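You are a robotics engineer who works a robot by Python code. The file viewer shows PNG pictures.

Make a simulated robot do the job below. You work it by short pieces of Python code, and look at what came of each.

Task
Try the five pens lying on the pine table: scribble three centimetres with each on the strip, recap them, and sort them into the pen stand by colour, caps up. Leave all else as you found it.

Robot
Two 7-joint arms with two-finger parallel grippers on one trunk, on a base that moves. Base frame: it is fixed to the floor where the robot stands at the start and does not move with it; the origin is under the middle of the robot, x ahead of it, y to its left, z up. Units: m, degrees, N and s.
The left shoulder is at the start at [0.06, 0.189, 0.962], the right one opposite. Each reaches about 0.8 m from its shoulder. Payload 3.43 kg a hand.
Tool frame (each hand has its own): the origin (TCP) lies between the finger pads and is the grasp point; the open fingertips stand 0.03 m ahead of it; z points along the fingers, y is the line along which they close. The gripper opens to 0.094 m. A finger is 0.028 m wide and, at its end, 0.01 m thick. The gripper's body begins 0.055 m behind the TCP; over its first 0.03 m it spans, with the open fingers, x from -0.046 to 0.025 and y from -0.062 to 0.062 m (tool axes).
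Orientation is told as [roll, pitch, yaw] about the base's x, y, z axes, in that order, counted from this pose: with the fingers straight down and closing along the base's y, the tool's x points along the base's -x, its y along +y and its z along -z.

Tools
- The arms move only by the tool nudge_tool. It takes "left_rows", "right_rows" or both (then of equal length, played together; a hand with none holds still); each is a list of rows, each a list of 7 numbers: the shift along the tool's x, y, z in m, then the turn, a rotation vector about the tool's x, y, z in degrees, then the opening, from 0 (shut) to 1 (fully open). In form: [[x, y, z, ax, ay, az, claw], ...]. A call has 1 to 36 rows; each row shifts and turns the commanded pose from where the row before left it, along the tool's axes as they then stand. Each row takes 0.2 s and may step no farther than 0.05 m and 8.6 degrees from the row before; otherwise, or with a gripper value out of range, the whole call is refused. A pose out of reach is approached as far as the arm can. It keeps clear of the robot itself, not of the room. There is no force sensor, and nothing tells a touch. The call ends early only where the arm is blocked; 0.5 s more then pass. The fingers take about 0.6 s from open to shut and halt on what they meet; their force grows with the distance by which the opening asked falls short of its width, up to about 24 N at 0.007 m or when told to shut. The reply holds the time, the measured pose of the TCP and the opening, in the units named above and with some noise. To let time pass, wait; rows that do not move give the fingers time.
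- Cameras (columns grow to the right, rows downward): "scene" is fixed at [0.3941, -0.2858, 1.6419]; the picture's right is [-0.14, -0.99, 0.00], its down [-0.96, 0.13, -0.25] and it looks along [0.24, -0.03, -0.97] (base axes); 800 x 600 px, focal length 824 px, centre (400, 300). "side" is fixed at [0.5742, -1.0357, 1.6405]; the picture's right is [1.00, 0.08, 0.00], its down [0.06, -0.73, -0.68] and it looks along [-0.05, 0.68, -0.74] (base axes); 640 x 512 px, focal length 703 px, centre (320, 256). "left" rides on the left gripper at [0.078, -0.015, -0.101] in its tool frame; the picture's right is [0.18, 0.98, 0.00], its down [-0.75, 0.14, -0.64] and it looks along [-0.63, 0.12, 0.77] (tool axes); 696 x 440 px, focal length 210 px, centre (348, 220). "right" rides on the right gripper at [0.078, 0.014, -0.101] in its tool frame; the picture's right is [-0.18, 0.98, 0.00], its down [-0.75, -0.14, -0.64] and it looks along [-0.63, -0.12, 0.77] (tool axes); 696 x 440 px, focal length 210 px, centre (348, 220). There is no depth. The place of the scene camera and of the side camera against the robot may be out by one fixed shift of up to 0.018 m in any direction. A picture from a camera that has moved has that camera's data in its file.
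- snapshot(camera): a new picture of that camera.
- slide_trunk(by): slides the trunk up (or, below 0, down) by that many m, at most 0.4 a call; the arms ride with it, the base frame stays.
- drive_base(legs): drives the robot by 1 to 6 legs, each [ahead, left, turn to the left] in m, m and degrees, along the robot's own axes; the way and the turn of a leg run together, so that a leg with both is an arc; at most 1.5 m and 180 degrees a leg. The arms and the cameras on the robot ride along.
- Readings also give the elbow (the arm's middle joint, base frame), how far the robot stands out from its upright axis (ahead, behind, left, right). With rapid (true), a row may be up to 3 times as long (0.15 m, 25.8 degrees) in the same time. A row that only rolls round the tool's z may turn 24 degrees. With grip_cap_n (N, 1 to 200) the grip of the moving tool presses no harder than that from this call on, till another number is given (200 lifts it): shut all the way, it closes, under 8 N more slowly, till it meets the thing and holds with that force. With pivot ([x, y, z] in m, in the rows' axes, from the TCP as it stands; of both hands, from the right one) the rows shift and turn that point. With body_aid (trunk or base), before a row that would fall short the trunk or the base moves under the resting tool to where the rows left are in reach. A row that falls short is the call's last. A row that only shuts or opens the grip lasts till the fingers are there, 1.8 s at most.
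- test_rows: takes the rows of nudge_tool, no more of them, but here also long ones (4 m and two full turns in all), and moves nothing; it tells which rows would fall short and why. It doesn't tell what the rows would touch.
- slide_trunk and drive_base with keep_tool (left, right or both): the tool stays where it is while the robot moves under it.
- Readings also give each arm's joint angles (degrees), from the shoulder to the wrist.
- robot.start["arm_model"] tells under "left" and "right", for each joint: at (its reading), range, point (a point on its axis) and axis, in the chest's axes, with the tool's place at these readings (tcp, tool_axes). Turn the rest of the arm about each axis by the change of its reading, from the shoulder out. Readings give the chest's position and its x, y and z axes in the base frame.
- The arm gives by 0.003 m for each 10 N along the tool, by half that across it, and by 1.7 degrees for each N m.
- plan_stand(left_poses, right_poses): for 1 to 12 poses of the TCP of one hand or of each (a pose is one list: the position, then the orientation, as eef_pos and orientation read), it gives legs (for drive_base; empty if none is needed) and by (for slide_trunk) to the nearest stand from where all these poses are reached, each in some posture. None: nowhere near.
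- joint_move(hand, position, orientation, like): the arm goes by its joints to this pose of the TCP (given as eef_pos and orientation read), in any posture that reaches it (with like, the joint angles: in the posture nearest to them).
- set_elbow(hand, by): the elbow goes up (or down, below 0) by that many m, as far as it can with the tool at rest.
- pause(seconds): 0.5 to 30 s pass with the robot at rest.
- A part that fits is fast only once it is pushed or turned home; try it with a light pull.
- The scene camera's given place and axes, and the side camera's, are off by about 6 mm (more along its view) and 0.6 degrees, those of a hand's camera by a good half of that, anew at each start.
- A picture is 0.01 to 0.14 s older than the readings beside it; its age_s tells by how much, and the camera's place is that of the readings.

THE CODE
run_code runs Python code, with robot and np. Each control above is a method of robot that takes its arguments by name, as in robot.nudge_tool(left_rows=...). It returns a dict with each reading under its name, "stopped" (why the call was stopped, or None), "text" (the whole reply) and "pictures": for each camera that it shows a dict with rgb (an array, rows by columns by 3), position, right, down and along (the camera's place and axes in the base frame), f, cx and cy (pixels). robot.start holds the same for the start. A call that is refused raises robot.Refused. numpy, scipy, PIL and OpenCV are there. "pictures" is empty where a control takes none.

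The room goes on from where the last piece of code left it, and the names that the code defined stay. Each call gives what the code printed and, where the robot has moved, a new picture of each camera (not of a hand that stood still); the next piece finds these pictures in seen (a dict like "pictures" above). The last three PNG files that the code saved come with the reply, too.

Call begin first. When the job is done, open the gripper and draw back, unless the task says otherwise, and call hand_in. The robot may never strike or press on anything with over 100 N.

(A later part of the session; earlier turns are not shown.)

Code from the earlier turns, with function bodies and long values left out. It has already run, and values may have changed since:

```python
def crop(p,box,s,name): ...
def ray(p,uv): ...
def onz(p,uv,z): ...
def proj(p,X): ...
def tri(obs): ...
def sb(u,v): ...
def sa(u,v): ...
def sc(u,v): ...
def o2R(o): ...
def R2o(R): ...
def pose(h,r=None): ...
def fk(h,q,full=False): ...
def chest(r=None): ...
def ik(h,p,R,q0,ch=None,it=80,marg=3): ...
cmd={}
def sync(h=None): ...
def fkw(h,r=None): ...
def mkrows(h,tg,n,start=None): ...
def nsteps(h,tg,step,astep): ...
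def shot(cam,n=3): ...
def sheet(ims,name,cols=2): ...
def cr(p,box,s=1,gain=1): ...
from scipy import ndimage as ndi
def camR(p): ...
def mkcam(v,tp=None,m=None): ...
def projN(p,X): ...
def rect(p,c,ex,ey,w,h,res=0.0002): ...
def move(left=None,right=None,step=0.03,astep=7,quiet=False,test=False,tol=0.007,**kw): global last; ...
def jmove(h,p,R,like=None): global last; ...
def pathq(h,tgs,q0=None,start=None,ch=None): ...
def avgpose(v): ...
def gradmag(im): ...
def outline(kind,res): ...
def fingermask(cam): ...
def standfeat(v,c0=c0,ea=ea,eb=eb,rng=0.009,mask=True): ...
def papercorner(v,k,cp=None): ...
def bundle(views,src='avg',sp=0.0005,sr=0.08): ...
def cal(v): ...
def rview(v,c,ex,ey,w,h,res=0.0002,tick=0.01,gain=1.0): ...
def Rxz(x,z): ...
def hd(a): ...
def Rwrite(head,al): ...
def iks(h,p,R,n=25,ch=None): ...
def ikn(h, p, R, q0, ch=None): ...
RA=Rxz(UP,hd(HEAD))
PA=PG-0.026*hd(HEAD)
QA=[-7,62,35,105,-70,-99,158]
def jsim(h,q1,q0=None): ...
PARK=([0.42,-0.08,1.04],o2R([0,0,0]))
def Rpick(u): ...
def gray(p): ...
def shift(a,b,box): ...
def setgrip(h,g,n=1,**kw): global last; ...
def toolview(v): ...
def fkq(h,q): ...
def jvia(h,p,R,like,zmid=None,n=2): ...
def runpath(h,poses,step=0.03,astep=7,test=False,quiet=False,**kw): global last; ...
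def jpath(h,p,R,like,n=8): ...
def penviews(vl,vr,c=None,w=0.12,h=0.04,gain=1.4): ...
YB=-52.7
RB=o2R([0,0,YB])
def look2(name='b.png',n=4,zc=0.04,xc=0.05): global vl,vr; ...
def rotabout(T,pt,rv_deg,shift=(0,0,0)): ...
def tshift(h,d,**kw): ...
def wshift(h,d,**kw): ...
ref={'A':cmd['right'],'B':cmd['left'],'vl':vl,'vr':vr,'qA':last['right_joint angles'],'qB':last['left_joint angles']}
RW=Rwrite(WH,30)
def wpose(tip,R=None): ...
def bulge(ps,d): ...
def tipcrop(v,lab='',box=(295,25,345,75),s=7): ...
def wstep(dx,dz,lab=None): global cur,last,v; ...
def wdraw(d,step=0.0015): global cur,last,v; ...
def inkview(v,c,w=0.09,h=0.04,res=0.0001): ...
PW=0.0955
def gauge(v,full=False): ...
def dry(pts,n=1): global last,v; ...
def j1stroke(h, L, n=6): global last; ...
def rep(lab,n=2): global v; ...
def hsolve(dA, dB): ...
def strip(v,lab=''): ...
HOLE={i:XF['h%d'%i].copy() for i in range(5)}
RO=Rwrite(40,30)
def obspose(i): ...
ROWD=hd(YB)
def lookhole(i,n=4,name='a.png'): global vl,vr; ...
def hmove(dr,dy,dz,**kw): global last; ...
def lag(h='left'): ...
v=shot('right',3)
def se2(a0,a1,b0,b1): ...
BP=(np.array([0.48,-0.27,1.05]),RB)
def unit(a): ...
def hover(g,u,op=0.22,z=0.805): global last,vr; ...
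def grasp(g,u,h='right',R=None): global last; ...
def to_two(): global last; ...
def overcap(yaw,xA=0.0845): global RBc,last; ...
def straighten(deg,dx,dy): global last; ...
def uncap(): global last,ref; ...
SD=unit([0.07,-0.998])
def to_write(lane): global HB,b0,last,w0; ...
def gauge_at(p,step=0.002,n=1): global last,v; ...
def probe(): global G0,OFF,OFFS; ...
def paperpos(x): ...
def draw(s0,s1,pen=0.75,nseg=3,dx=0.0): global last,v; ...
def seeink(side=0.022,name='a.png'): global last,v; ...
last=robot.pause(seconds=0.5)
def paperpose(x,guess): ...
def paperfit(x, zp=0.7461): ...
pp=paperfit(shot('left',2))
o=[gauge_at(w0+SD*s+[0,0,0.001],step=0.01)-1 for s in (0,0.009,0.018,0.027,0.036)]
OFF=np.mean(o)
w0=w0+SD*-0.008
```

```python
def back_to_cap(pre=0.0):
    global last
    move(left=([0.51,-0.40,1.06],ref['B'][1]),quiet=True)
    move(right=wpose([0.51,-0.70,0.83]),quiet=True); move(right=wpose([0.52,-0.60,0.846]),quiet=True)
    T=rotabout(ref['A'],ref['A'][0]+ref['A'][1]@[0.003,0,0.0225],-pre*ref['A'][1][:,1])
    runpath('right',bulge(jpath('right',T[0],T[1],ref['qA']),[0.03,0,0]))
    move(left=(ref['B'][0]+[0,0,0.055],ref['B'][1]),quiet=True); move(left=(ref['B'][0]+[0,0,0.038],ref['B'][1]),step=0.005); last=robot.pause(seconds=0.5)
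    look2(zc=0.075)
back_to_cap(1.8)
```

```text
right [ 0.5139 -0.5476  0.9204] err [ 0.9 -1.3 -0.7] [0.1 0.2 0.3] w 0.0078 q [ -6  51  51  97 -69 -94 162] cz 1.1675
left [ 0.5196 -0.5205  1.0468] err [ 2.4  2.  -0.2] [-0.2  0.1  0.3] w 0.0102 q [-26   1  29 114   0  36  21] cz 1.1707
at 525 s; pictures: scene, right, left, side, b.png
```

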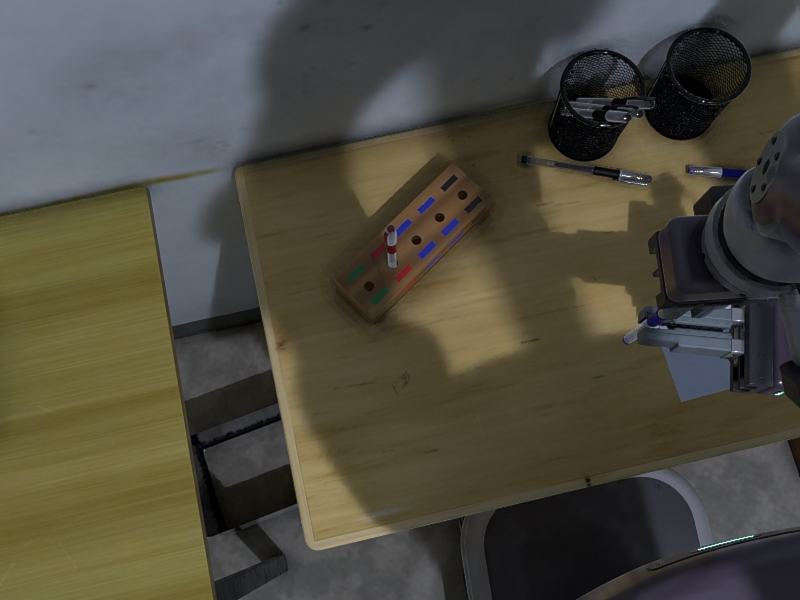

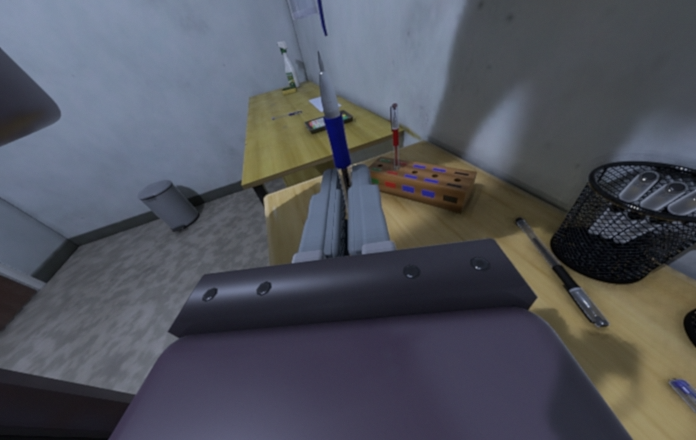

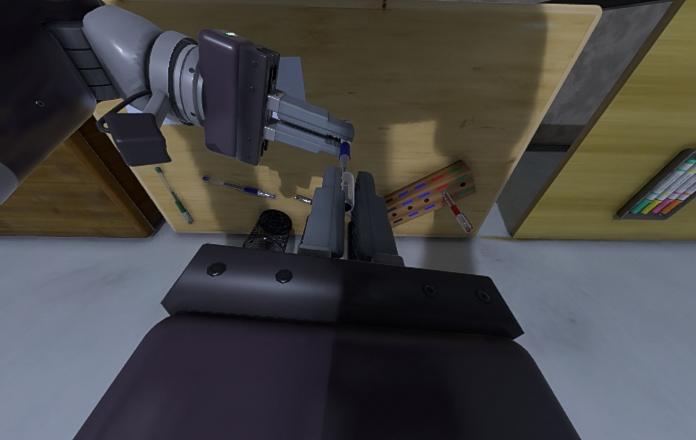

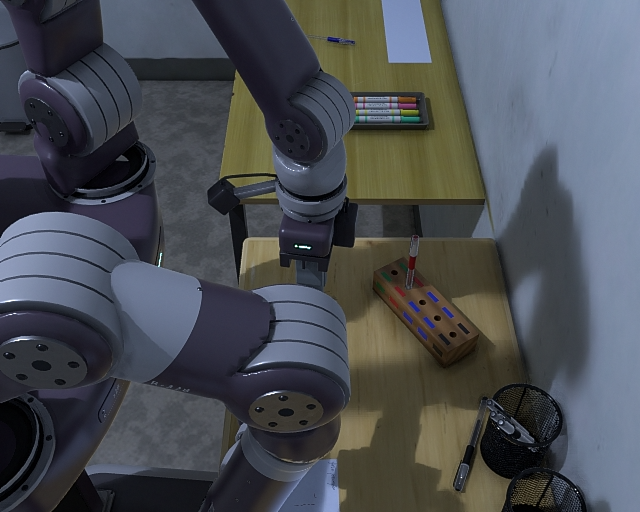

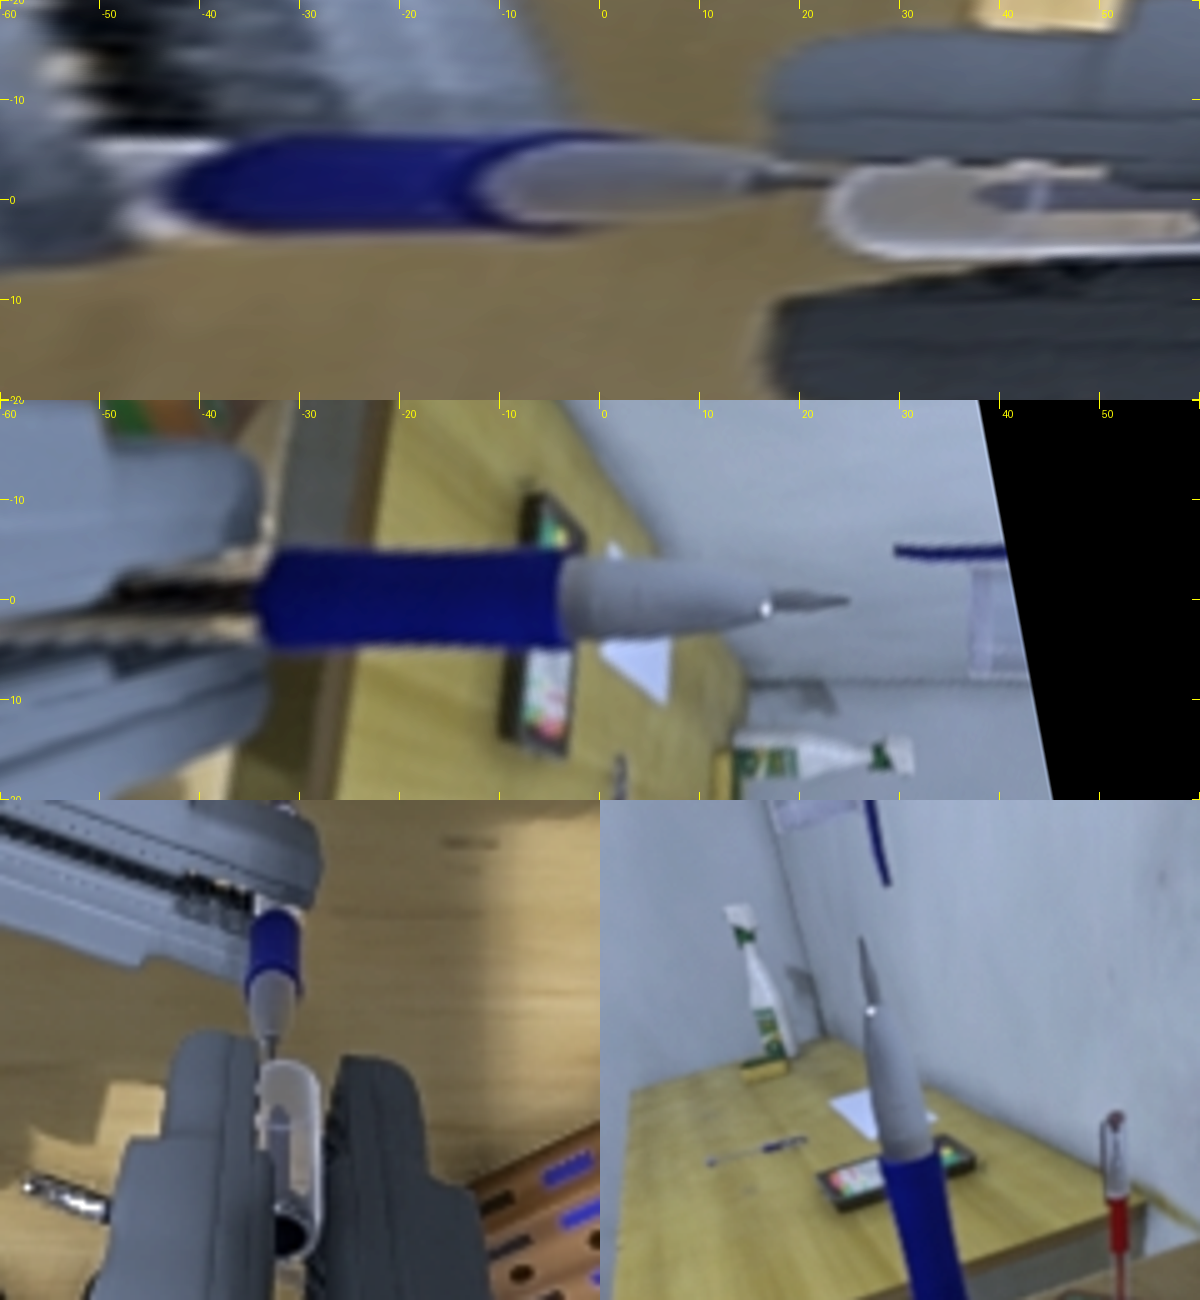

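```python
def align_enter(deg,dA,dB,dz=0.022):
    global last
    pA,RA_=cmd['right']; T=rotabout(cmd['right'],pA+RA_@[0.017,0,0.0225],deg*RA_[:,1]); pB,R=cmd['left']
    move(right=T,left=(pB+hsolve(dA/1000,dB/1000),R),quiet=True); robot.pause(seconds=0.5)
    wshift('left',[0,0,-dz],step=0.003,quiet=True); last=robot.pause(seconds=0.5); look2(zc=0.06)
align_enter(-1.0,2.3,-1.8,dz=0.018)
```

```text
at 528 s; pictures: scene, left, side, b.png
```

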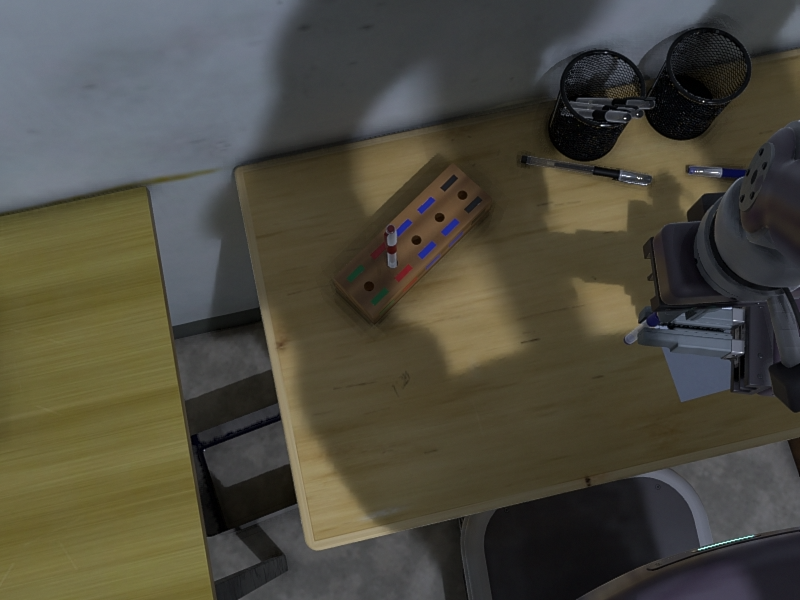

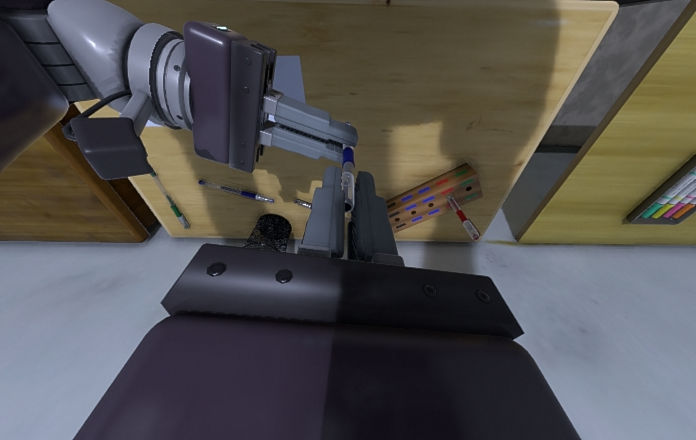

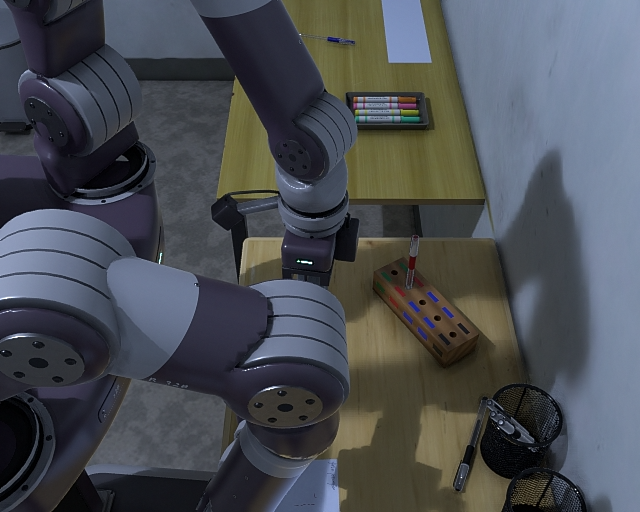

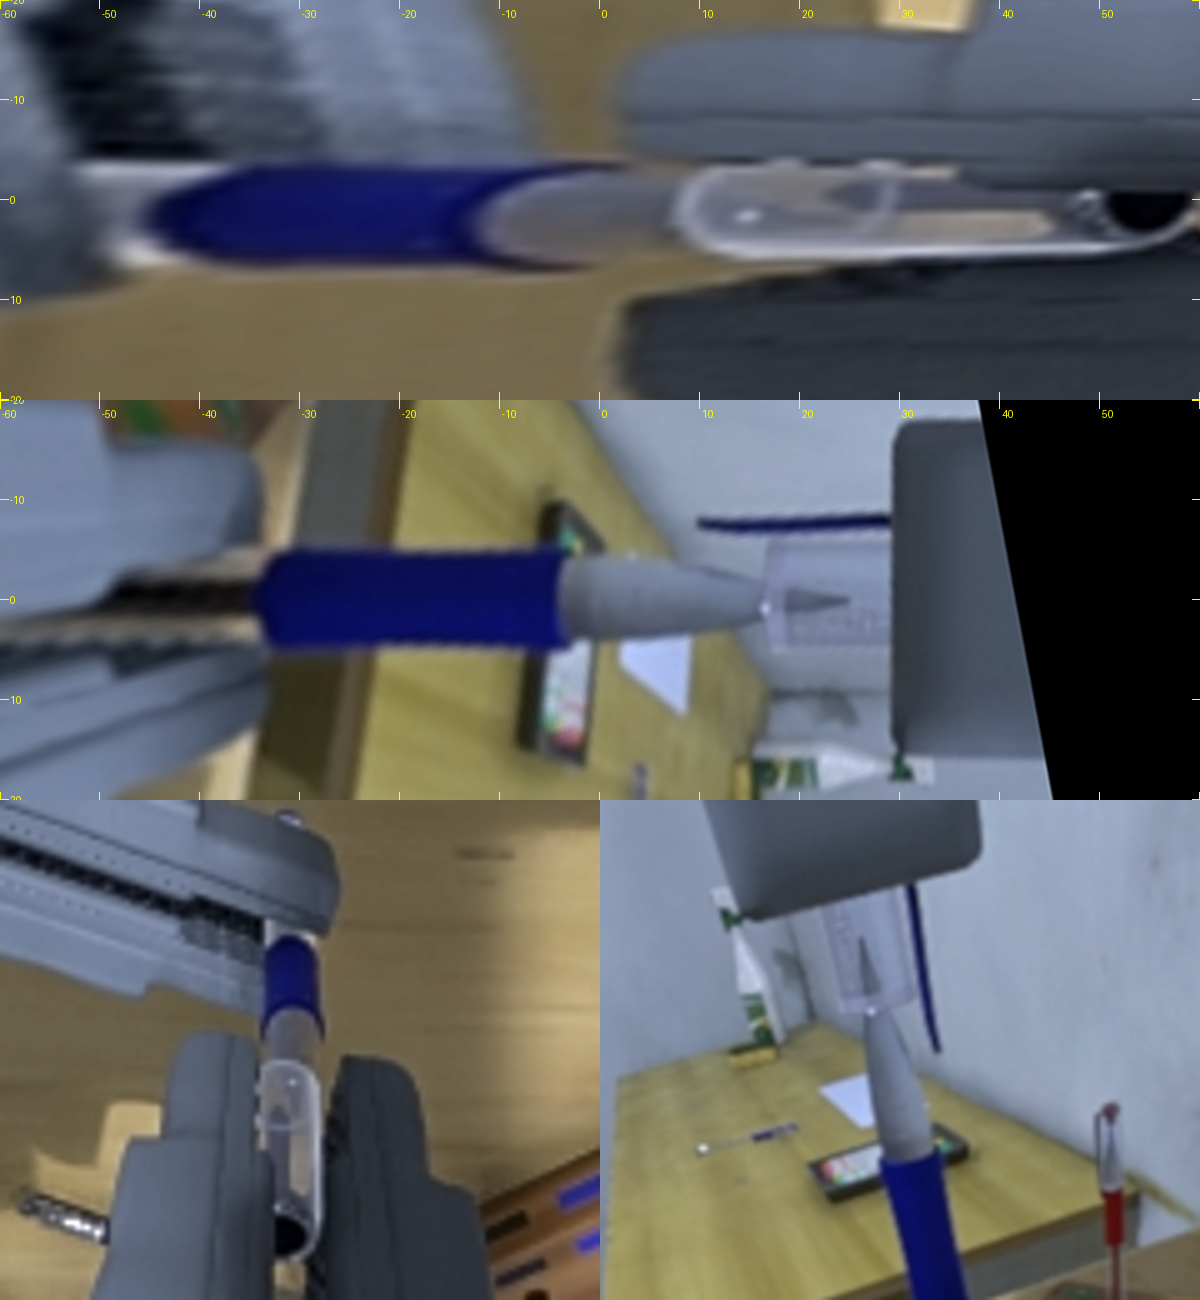

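```python
import inspect
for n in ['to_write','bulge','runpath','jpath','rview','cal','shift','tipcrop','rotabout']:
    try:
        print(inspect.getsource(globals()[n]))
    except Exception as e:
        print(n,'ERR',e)
print(ref); print(RW,RA,PA,QA,BP,PARK,YB,PW)
look2(zc=0.06)
```

```text
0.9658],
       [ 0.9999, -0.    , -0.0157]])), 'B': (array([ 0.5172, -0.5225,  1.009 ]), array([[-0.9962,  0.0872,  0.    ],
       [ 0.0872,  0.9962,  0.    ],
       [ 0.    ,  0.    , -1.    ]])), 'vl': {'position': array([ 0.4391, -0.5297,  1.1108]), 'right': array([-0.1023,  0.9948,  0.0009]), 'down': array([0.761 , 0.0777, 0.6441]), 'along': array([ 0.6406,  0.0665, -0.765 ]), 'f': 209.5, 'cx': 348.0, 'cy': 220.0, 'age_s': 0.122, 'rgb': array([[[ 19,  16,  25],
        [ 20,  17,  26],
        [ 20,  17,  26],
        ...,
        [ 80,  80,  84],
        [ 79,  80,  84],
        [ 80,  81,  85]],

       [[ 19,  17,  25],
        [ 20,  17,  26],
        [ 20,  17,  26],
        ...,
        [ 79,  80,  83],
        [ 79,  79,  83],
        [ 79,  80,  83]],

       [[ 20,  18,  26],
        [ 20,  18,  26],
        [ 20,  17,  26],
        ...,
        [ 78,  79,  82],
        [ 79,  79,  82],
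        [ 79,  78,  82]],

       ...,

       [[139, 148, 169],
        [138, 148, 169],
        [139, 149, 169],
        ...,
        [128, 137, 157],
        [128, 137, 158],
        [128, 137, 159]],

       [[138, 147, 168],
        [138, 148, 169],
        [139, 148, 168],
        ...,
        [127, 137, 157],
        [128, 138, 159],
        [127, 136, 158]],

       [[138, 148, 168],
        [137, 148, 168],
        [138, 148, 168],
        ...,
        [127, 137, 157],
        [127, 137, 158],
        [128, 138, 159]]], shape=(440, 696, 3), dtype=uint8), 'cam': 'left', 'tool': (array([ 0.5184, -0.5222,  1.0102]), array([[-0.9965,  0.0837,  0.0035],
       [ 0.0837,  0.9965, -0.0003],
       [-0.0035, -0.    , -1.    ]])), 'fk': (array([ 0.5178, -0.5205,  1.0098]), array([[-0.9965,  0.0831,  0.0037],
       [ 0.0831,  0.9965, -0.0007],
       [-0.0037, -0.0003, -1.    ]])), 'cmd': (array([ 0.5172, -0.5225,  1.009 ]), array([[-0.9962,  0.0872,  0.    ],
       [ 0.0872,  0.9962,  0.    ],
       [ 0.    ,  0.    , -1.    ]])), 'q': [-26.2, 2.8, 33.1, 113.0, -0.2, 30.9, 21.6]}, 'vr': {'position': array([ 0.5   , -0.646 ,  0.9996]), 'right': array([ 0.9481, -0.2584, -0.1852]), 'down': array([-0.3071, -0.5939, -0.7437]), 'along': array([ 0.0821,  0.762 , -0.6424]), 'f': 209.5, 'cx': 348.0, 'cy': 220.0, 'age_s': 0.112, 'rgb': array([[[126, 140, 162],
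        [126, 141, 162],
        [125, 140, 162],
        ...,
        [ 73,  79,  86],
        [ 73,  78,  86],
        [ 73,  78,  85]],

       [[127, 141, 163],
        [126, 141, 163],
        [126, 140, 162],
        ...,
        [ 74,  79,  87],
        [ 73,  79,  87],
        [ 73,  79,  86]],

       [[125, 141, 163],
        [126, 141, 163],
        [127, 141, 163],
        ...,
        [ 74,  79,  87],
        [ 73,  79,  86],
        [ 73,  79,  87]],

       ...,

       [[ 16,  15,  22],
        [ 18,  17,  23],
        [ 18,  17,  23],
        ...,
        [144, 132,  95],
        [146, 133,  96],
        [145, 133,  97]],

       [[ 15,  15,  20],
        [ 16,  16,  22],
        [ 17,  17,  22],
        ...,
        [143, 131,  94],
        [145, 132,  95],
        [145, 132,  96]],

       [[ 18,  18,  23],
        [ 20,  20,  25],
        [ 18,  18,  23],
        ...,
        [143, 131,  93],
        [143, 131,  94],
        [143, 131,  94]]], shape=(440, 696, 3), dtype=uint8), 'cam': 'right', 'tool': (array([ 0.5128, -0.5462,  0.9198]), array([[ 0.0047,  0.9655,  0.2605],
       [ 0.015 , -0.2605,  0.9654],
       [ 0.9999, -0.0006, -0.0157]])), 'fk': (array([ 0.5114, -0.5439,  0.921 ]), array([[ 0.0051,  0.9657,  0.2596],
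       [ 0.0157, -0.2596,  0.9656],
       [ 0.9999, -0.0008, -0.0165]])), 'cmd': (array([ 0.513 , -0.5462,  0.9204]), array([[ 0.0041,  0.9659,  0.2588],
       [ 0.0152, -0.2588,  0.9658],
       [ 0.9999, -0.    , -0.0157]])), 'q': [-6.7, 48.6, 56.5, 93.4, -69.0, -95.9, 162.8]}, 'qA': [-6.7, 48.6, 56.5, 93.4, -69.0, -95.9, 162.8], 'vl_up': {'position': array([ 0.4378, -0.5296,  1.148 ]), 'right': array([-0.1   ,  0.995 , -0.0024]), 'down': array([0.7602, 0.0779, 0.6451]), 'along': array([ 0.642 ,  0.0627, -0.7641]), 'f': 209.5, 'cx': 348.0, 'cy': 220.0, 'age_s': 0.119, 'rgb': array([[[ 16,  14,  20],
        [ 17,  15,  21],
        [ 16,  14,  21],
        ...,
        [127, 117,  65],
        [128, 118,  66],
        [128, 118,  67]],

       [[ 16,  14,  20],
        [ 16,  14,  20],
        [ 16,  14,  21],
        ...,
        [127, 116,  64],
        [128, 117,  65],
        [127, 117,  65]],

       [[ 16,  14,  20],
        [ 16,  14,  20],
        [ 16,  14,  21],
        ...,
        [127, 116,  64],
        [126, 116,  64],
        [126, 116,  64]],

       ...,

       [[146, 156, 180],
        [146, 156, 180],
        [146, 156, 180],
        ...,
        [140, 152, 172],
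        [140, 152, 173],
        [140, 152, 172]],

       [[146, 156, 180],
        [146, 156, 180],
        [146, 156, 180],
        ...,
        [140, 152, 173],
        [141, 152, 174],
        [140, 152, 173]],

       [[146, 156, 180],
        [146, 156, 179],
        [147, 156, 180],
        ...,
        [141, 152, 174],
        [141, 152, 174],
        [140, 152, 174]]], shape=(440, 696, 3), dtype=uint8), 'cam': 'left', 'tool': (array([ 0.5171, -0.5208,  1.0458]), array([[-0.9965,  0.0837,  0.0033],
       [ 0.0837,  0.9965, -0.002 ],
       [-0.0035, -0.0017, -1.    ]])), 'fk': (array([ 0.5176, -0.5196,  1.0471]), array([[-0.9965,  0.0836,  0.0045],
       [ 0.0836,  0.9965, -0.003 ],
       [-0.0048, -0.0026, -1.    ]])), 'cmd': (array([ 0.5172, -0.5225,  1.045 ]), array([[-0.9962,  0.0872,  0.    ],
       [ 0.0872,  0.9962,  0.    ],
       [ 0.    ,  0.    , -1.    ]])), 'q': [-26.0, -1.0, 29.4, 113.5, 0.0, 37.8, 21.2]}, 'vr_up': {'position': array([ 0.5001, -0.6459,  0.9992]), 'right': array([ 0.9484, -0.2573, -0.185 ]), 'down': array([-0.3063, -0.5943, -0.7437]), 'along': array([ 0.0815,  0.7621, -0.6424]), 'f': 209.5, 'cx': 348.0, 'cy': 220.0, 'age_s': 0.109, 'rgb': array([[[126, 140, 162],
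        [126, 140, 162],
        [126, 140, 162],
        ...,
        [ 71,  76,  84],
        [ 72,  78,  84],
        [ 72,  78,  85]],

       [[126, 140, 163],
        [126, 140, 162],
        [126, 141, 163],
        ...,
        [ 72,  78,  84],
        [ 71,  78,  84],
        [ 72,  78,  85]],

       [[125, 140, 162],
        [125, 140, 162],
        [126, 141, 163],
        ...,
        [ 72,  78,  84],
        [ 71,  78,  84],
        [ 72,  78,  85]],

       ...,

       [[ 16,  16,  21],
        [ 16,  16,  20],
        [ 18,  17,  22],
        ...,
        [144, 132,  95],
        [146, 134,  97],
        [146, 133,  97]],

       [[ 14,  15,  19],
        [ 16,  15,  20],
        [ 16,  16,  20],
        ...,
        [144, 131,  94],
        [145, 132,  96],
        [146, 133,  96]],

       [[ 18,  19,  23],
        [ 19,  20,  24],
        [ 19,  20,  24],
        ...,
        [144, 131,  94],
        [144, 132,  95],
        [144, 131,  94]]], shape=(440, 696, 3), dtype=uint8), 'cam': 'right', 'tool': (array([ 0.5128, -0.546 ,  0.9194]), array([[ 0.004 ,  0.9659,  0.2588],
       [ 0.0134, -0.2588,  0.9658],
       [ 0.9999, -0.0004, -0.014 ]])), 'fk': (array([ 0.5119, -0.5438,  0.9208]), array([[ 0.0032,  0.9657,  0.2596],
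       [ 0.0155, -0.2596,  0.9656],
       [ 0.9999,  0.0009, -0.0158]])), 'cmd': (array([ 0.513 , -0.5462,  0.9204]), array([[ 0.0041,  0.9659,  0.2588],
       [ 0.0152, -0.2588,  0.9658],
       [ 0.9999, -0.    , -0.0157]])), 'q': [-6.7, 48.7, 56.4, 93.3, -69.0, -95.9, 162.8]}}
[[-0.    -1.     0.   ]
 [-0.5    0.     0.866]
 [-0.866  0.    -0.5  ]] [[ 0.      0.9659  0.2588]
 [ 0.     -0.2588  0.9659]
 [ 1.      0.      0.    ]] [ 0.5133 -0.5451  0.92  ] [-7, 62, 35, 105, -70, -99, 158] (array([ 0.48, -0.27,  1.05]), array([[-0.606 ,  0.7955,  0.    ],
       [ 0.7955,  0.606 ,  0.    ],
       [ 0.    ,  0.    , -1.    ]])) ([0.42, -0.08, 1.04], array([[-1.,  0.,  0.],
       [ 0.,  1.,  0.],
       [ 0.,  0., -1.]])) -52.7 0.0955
at 528 s; pictures: b.png
```

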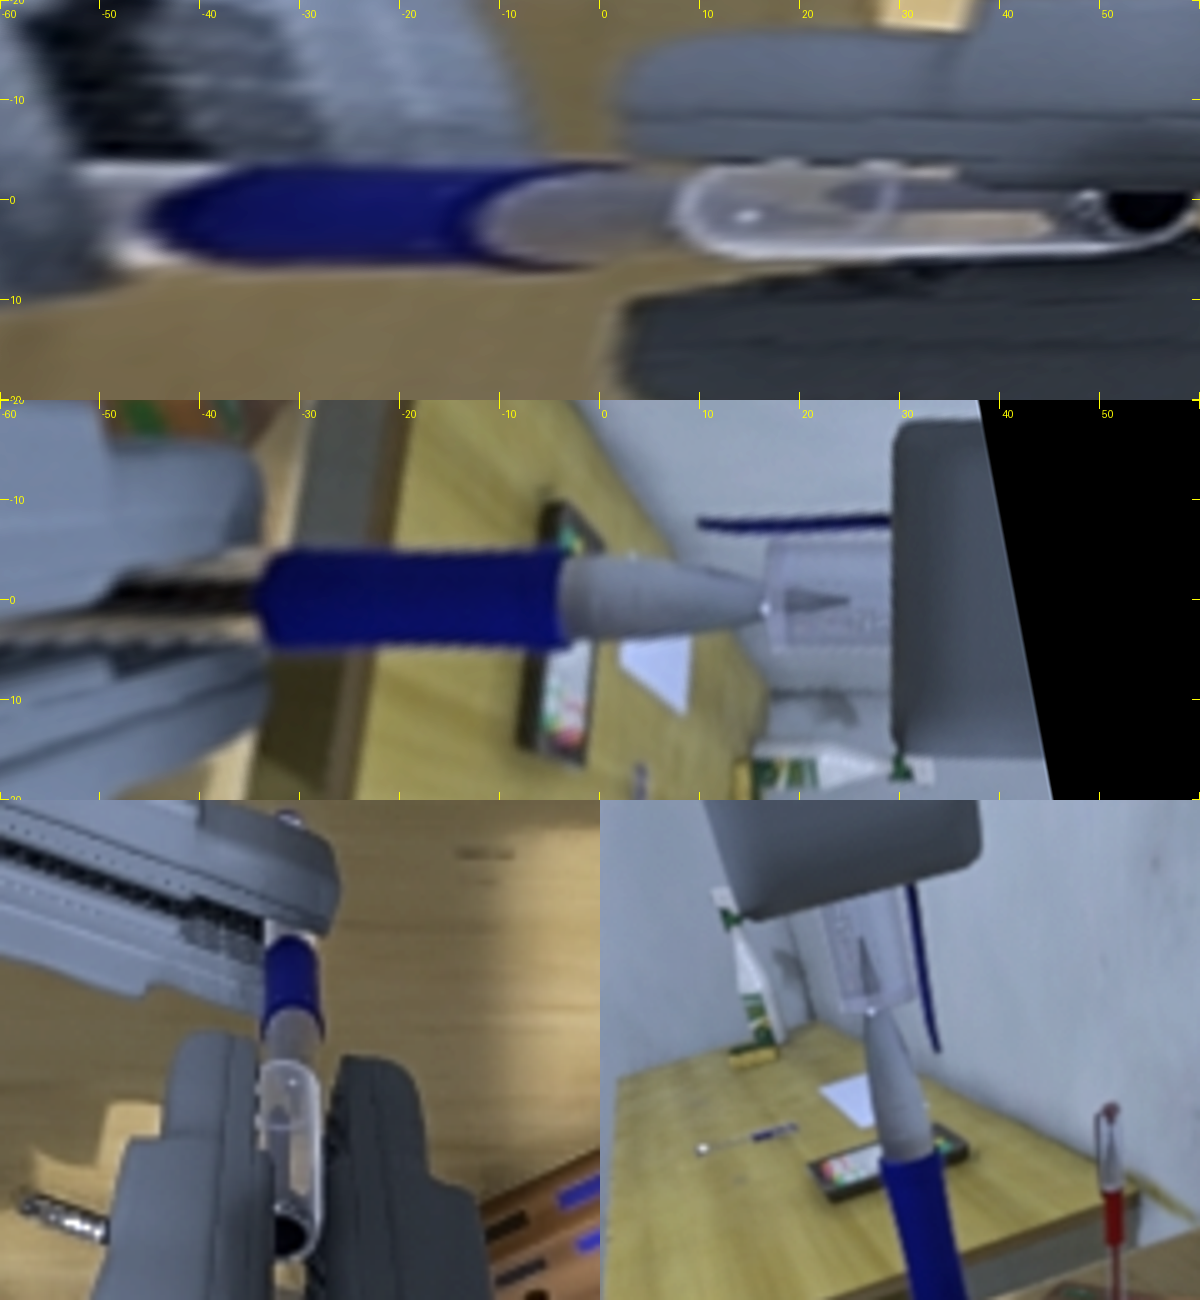

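```python
wshift('left',hsolve(-0.0005,0.0007),quiet=True); last=robot.pause(seconds=0.5)
z0=cmd['left'][0][2]; print(z0,lag(),lag('right'))
ims=[strip(shot('right',2),'0')]
for d in (6,12,16,19,21):
    p,R=cmd['left']; move(left=([p[0],p[1],z0-d/1000],R),step=0.002,quiet=True); last=robot.pause(seconds=0.5)
    ims.append(strip(shot('right',2),str(d))); print(d,round(lag(),1),round(lag('right'),1),last['left_grip_width'],last['right_grip_width'])
sheet(ims,'a.png',2)
```

```text
1.029 1.2634730113245674 0.8291243339414445
6 1.4 0.8 0.0102 0.0078
12 1.0 0.8 0.0102 0.0078
16 2.2 0.8 0.0102 0.0078
19 1.1 0.8 0.0102 0.0078
21 1.3 0.5 0.0102 0.0078
at 536 s; pictures: scene, left, side, a.png
```

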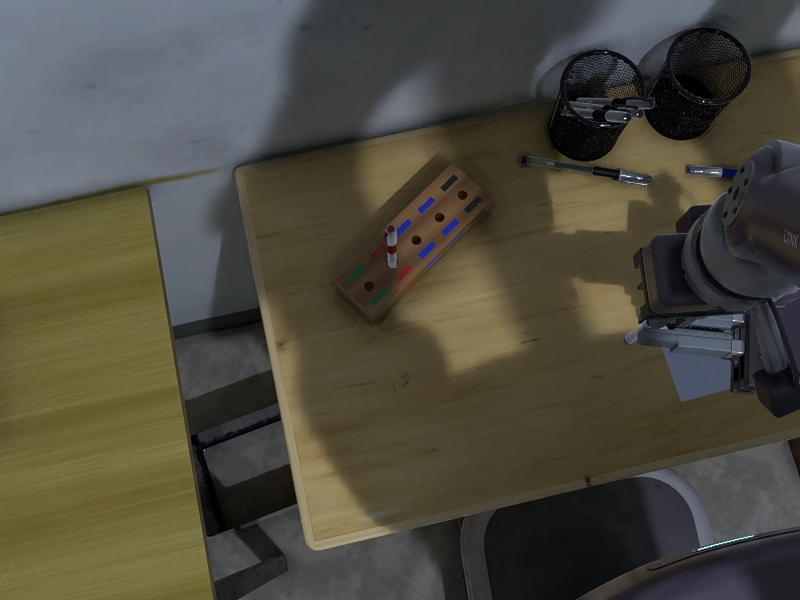

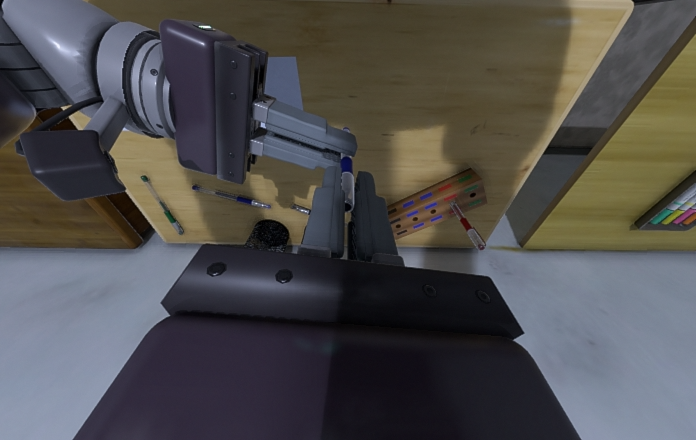

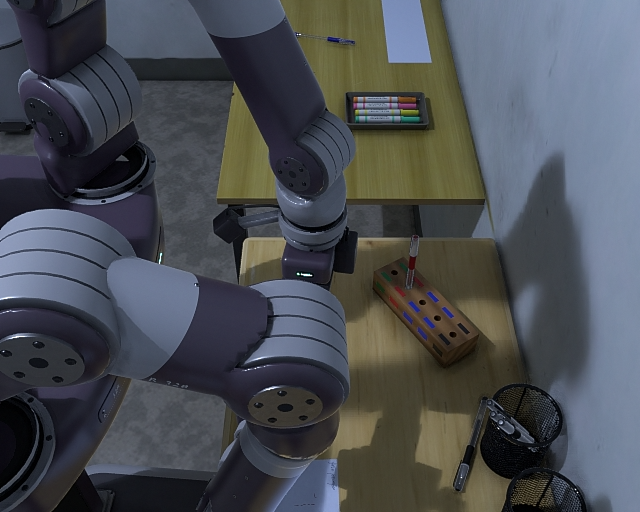

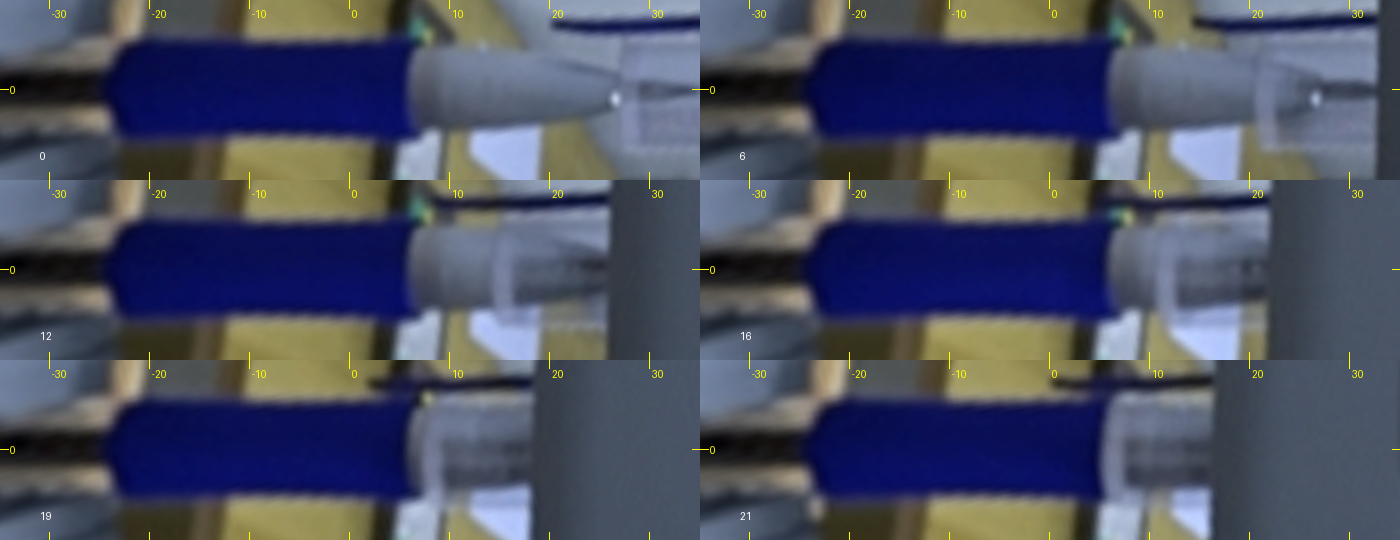

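```python
ims=[strip(ref['vr'],'orig')]
for d in (23,25,27,21.3,18.3,21.3):
    p,R=cmd['left']; move(left=([p[0],p[1],z0-d/1000],R),step=0.002,quiet=True); last=robot.pause(seconds=0.5)
    ims.append(strip(shot('right',2),str(d))); print(d,round(lag(),1),round(lag('right'),1),last['left_grip_width'],last['right_grip_width'])
sheet(ims,'a.png',2)
```

```text
23 2.8 0.0 0.0102 0.0078
25 4.3 -0.7 0.0102 0.0078
27 5.3 -1.6 0.0102 0.0078
21.3 1.8 0.6 0.0102 0.0078
18.3 0.4 1.8 0.0102 0.0078
21.3 2.1 0.4 0.0102 0.0078
at 543 s; pictures: scene, side, a.png
```

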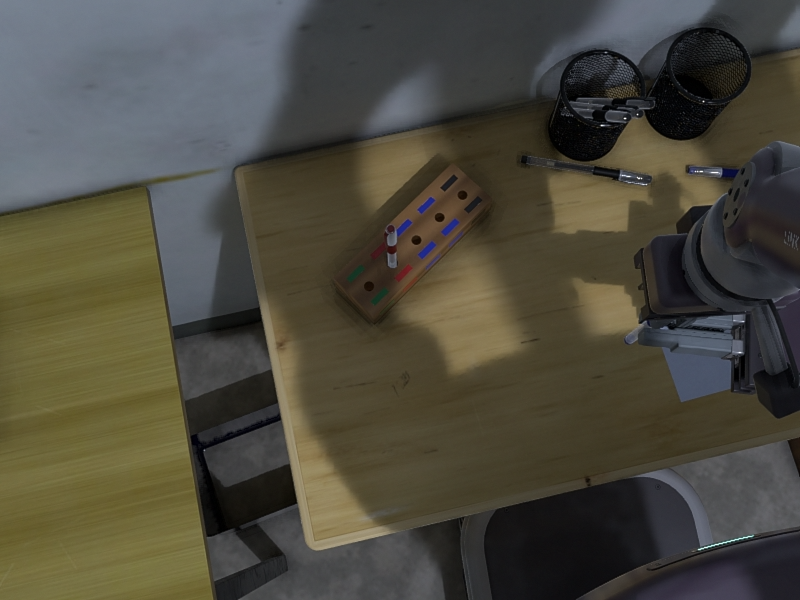

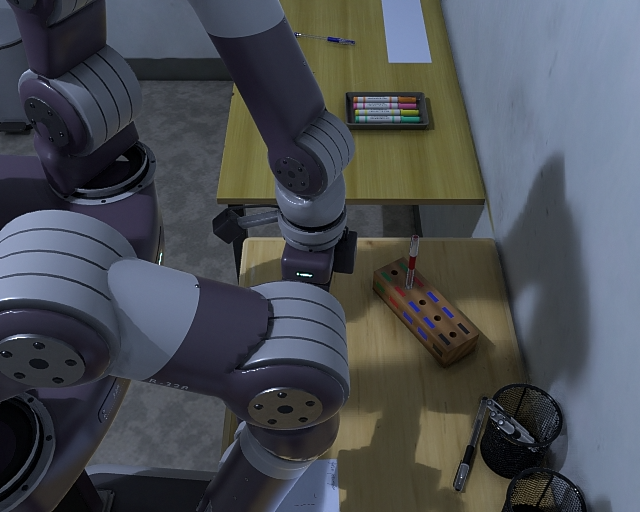

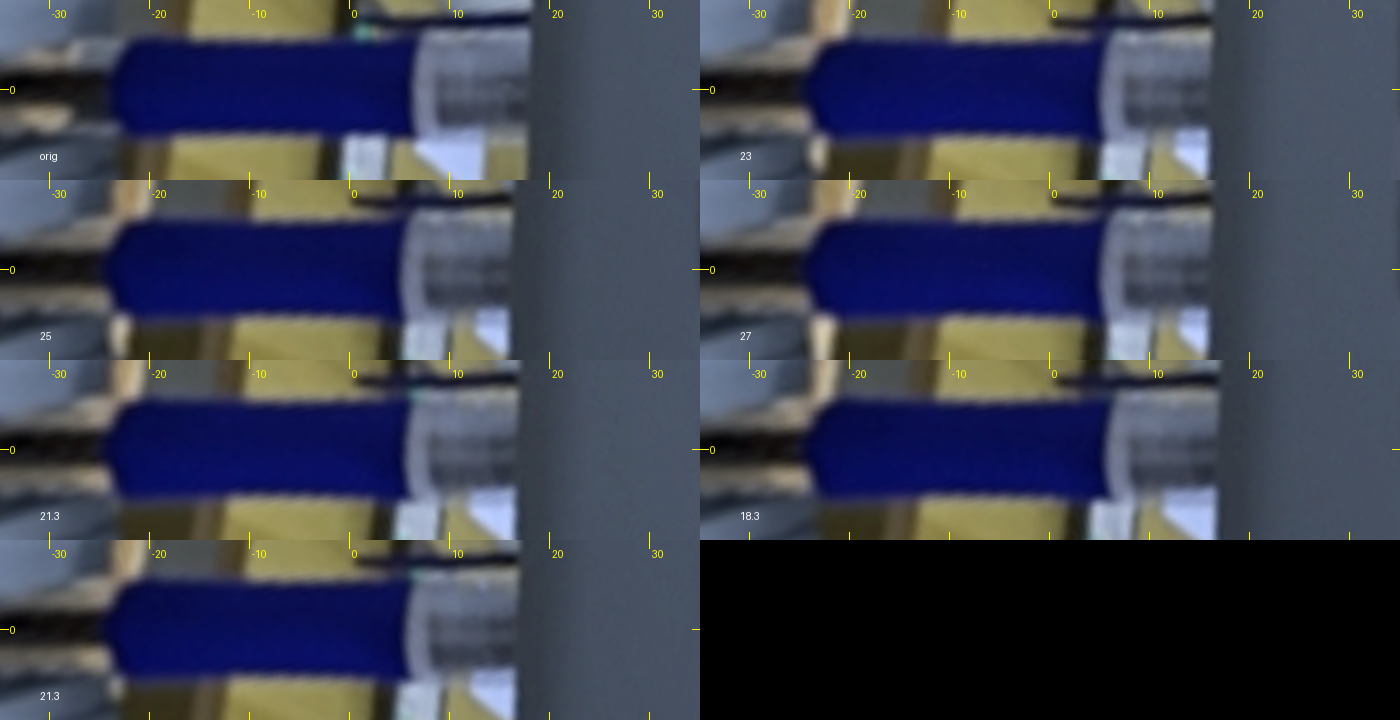

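```python
p,R=cmd['left']; move(left=([p[0],p[1],z0-0.0205],R),step=0.002,quiet=True)
print(setgrip('right',0.3)); last=robot.pause(seconds=0.5); look2(zc=0.06,xc=0.03)
tshift('right',[0,0,-0.05],step=0.015,quiet=True)
print(last['left_grip_width'])
def goto_hole(i):
    global last
    move(left=([0.57,-0.42,1.02],RB),quiet=True); move(left=([*HOLE[i][:2],1.0],RB) )
print(ROWD,RO,HOLE)
```

```text
0.0279
0.0102
[ 0.606  -0.7955  0.    ] [[-0.383  -0.6428  0.6634]
 [-0.3214  0.766   0.5567]
 [-0.866   0.     -0.5   ]] {0: array([ 0.6268, -0.2852,  0.7898]), 1: array([ 0.6487, -0.3139,  0.7897]), 2: array([ 0.6703, -0.3425,  0.7899]), 3: array([ 0.6922, -0.3712,  0.7897]), 4: array([ 0.7139, -0.3999,  0.7897])}
at 546 s; pictures: scene, right, side, b.png
```

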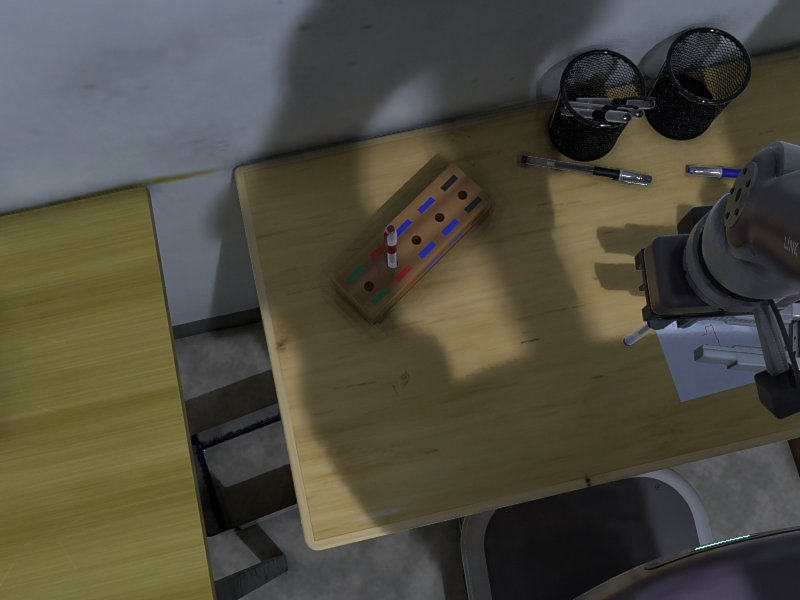

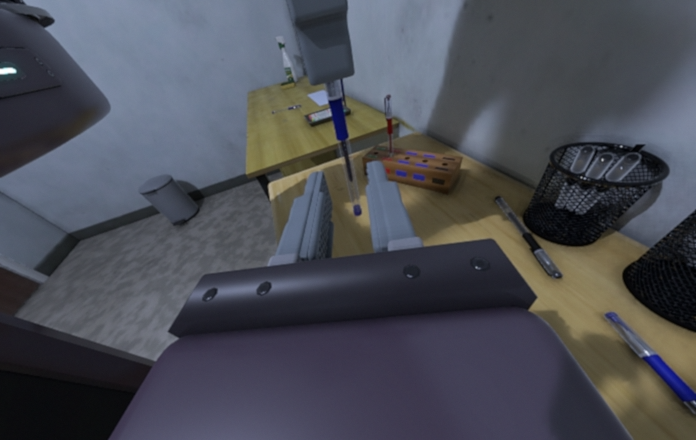

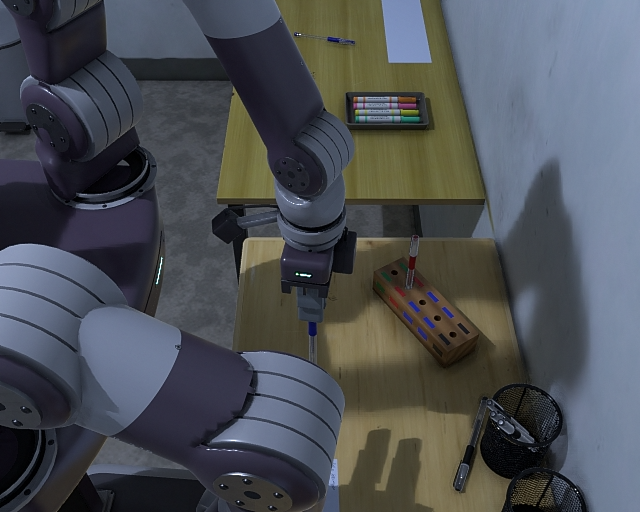

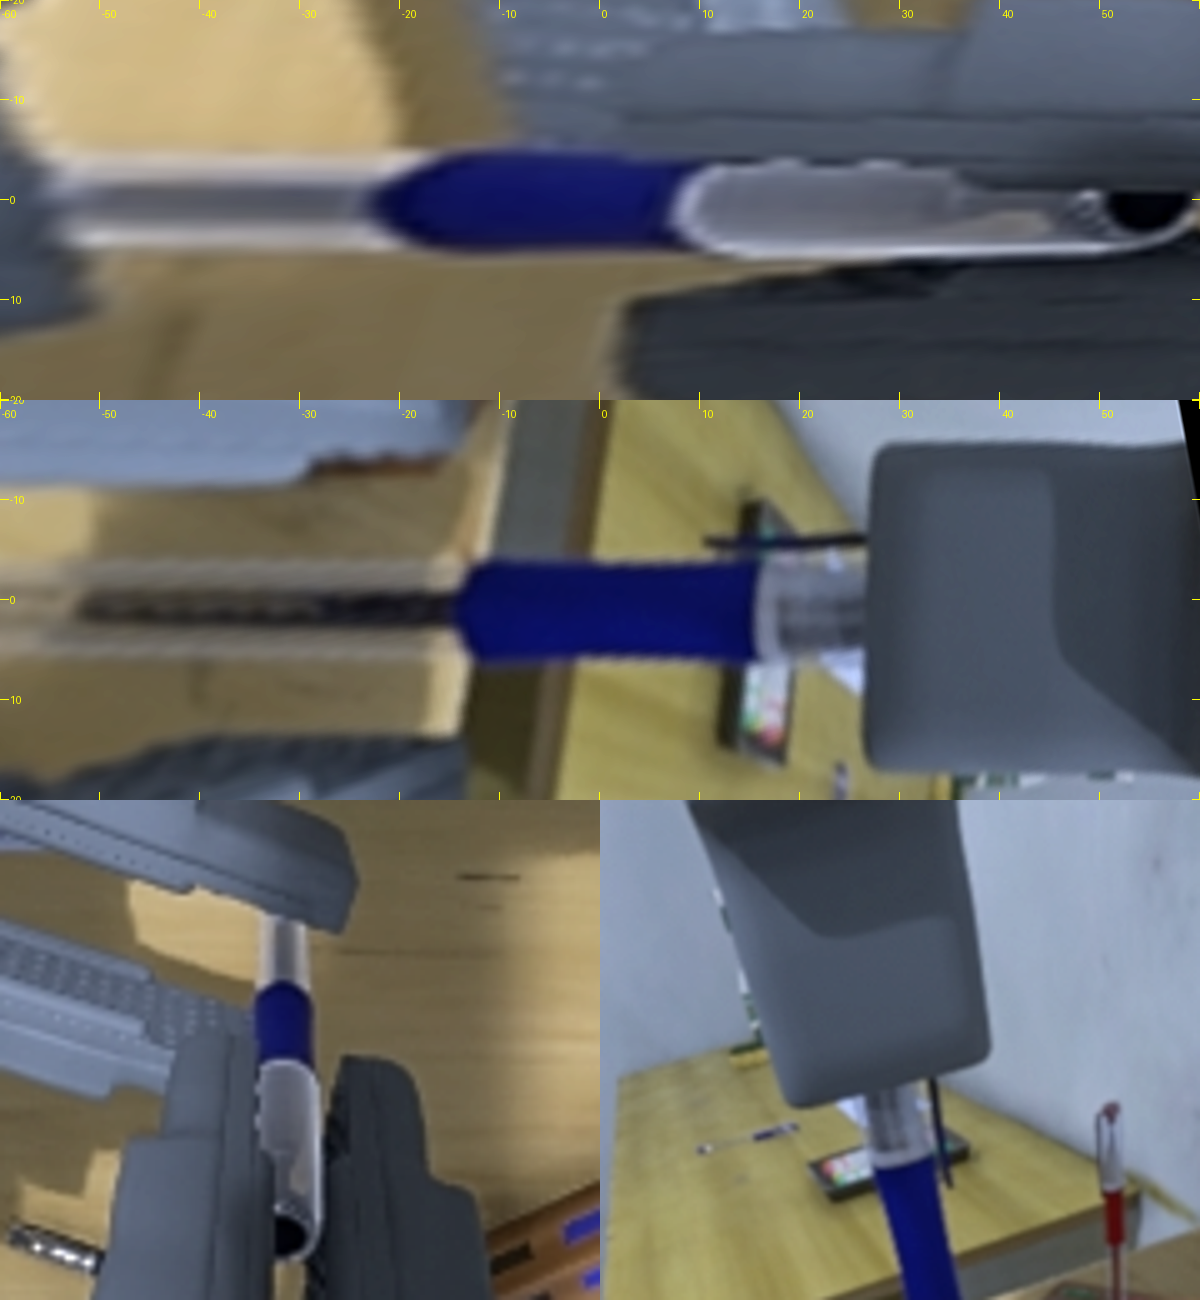

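```python
goto_hole(2)
def observe(i):
    global last
    T=wpose([0.52,-0.60,0.846]); runpath('right',bulge(jpath('right',T[0],T[1],[-4,29,54,100,-84,-60,-4]),[0.03,0,0])); setgrip('right',0.8); move(right=obspose(i))
    move(left=([*HOLE[i][:2],0.7897+0.154+0.006],RB),step=0.015); last=robot.pause(seconds=0.5); lookhole(i)
observe(2)
```

```text
left [ 0.6718 -0.3399  0.9991] err [ 1.5  2.6 -0.9] [-0.1  0.2  0. ] w 0.0102 q [  7  26  24  87   0  43 -60] cz 1.1633
right [ 0.5215 -0.5819  0.9218] err [ 1.3 -0.3 -1. ] [ 0.  -0.2  0.1] w 0.0279 q [ -2  15  72  86 -92 -60   8] cz 1.1588
right [ 0.6119 -0.3909  0.8725] err [-1.  -0.2  0.5] [-0.1 -0.2 -0.1] w 0.0757 q [-49  33  70  59  12 -43  -4] cz 1.1586
left [ 0.6725 -0.3399  0.9512] err [2.2 2.6 1.5] [-0.   0.2  0. ] w 0.0102 q [  7  31  27  85   0  37 -59] cz 1.1586
at 561 s; pictures: scene, right, left, side, a.png
```

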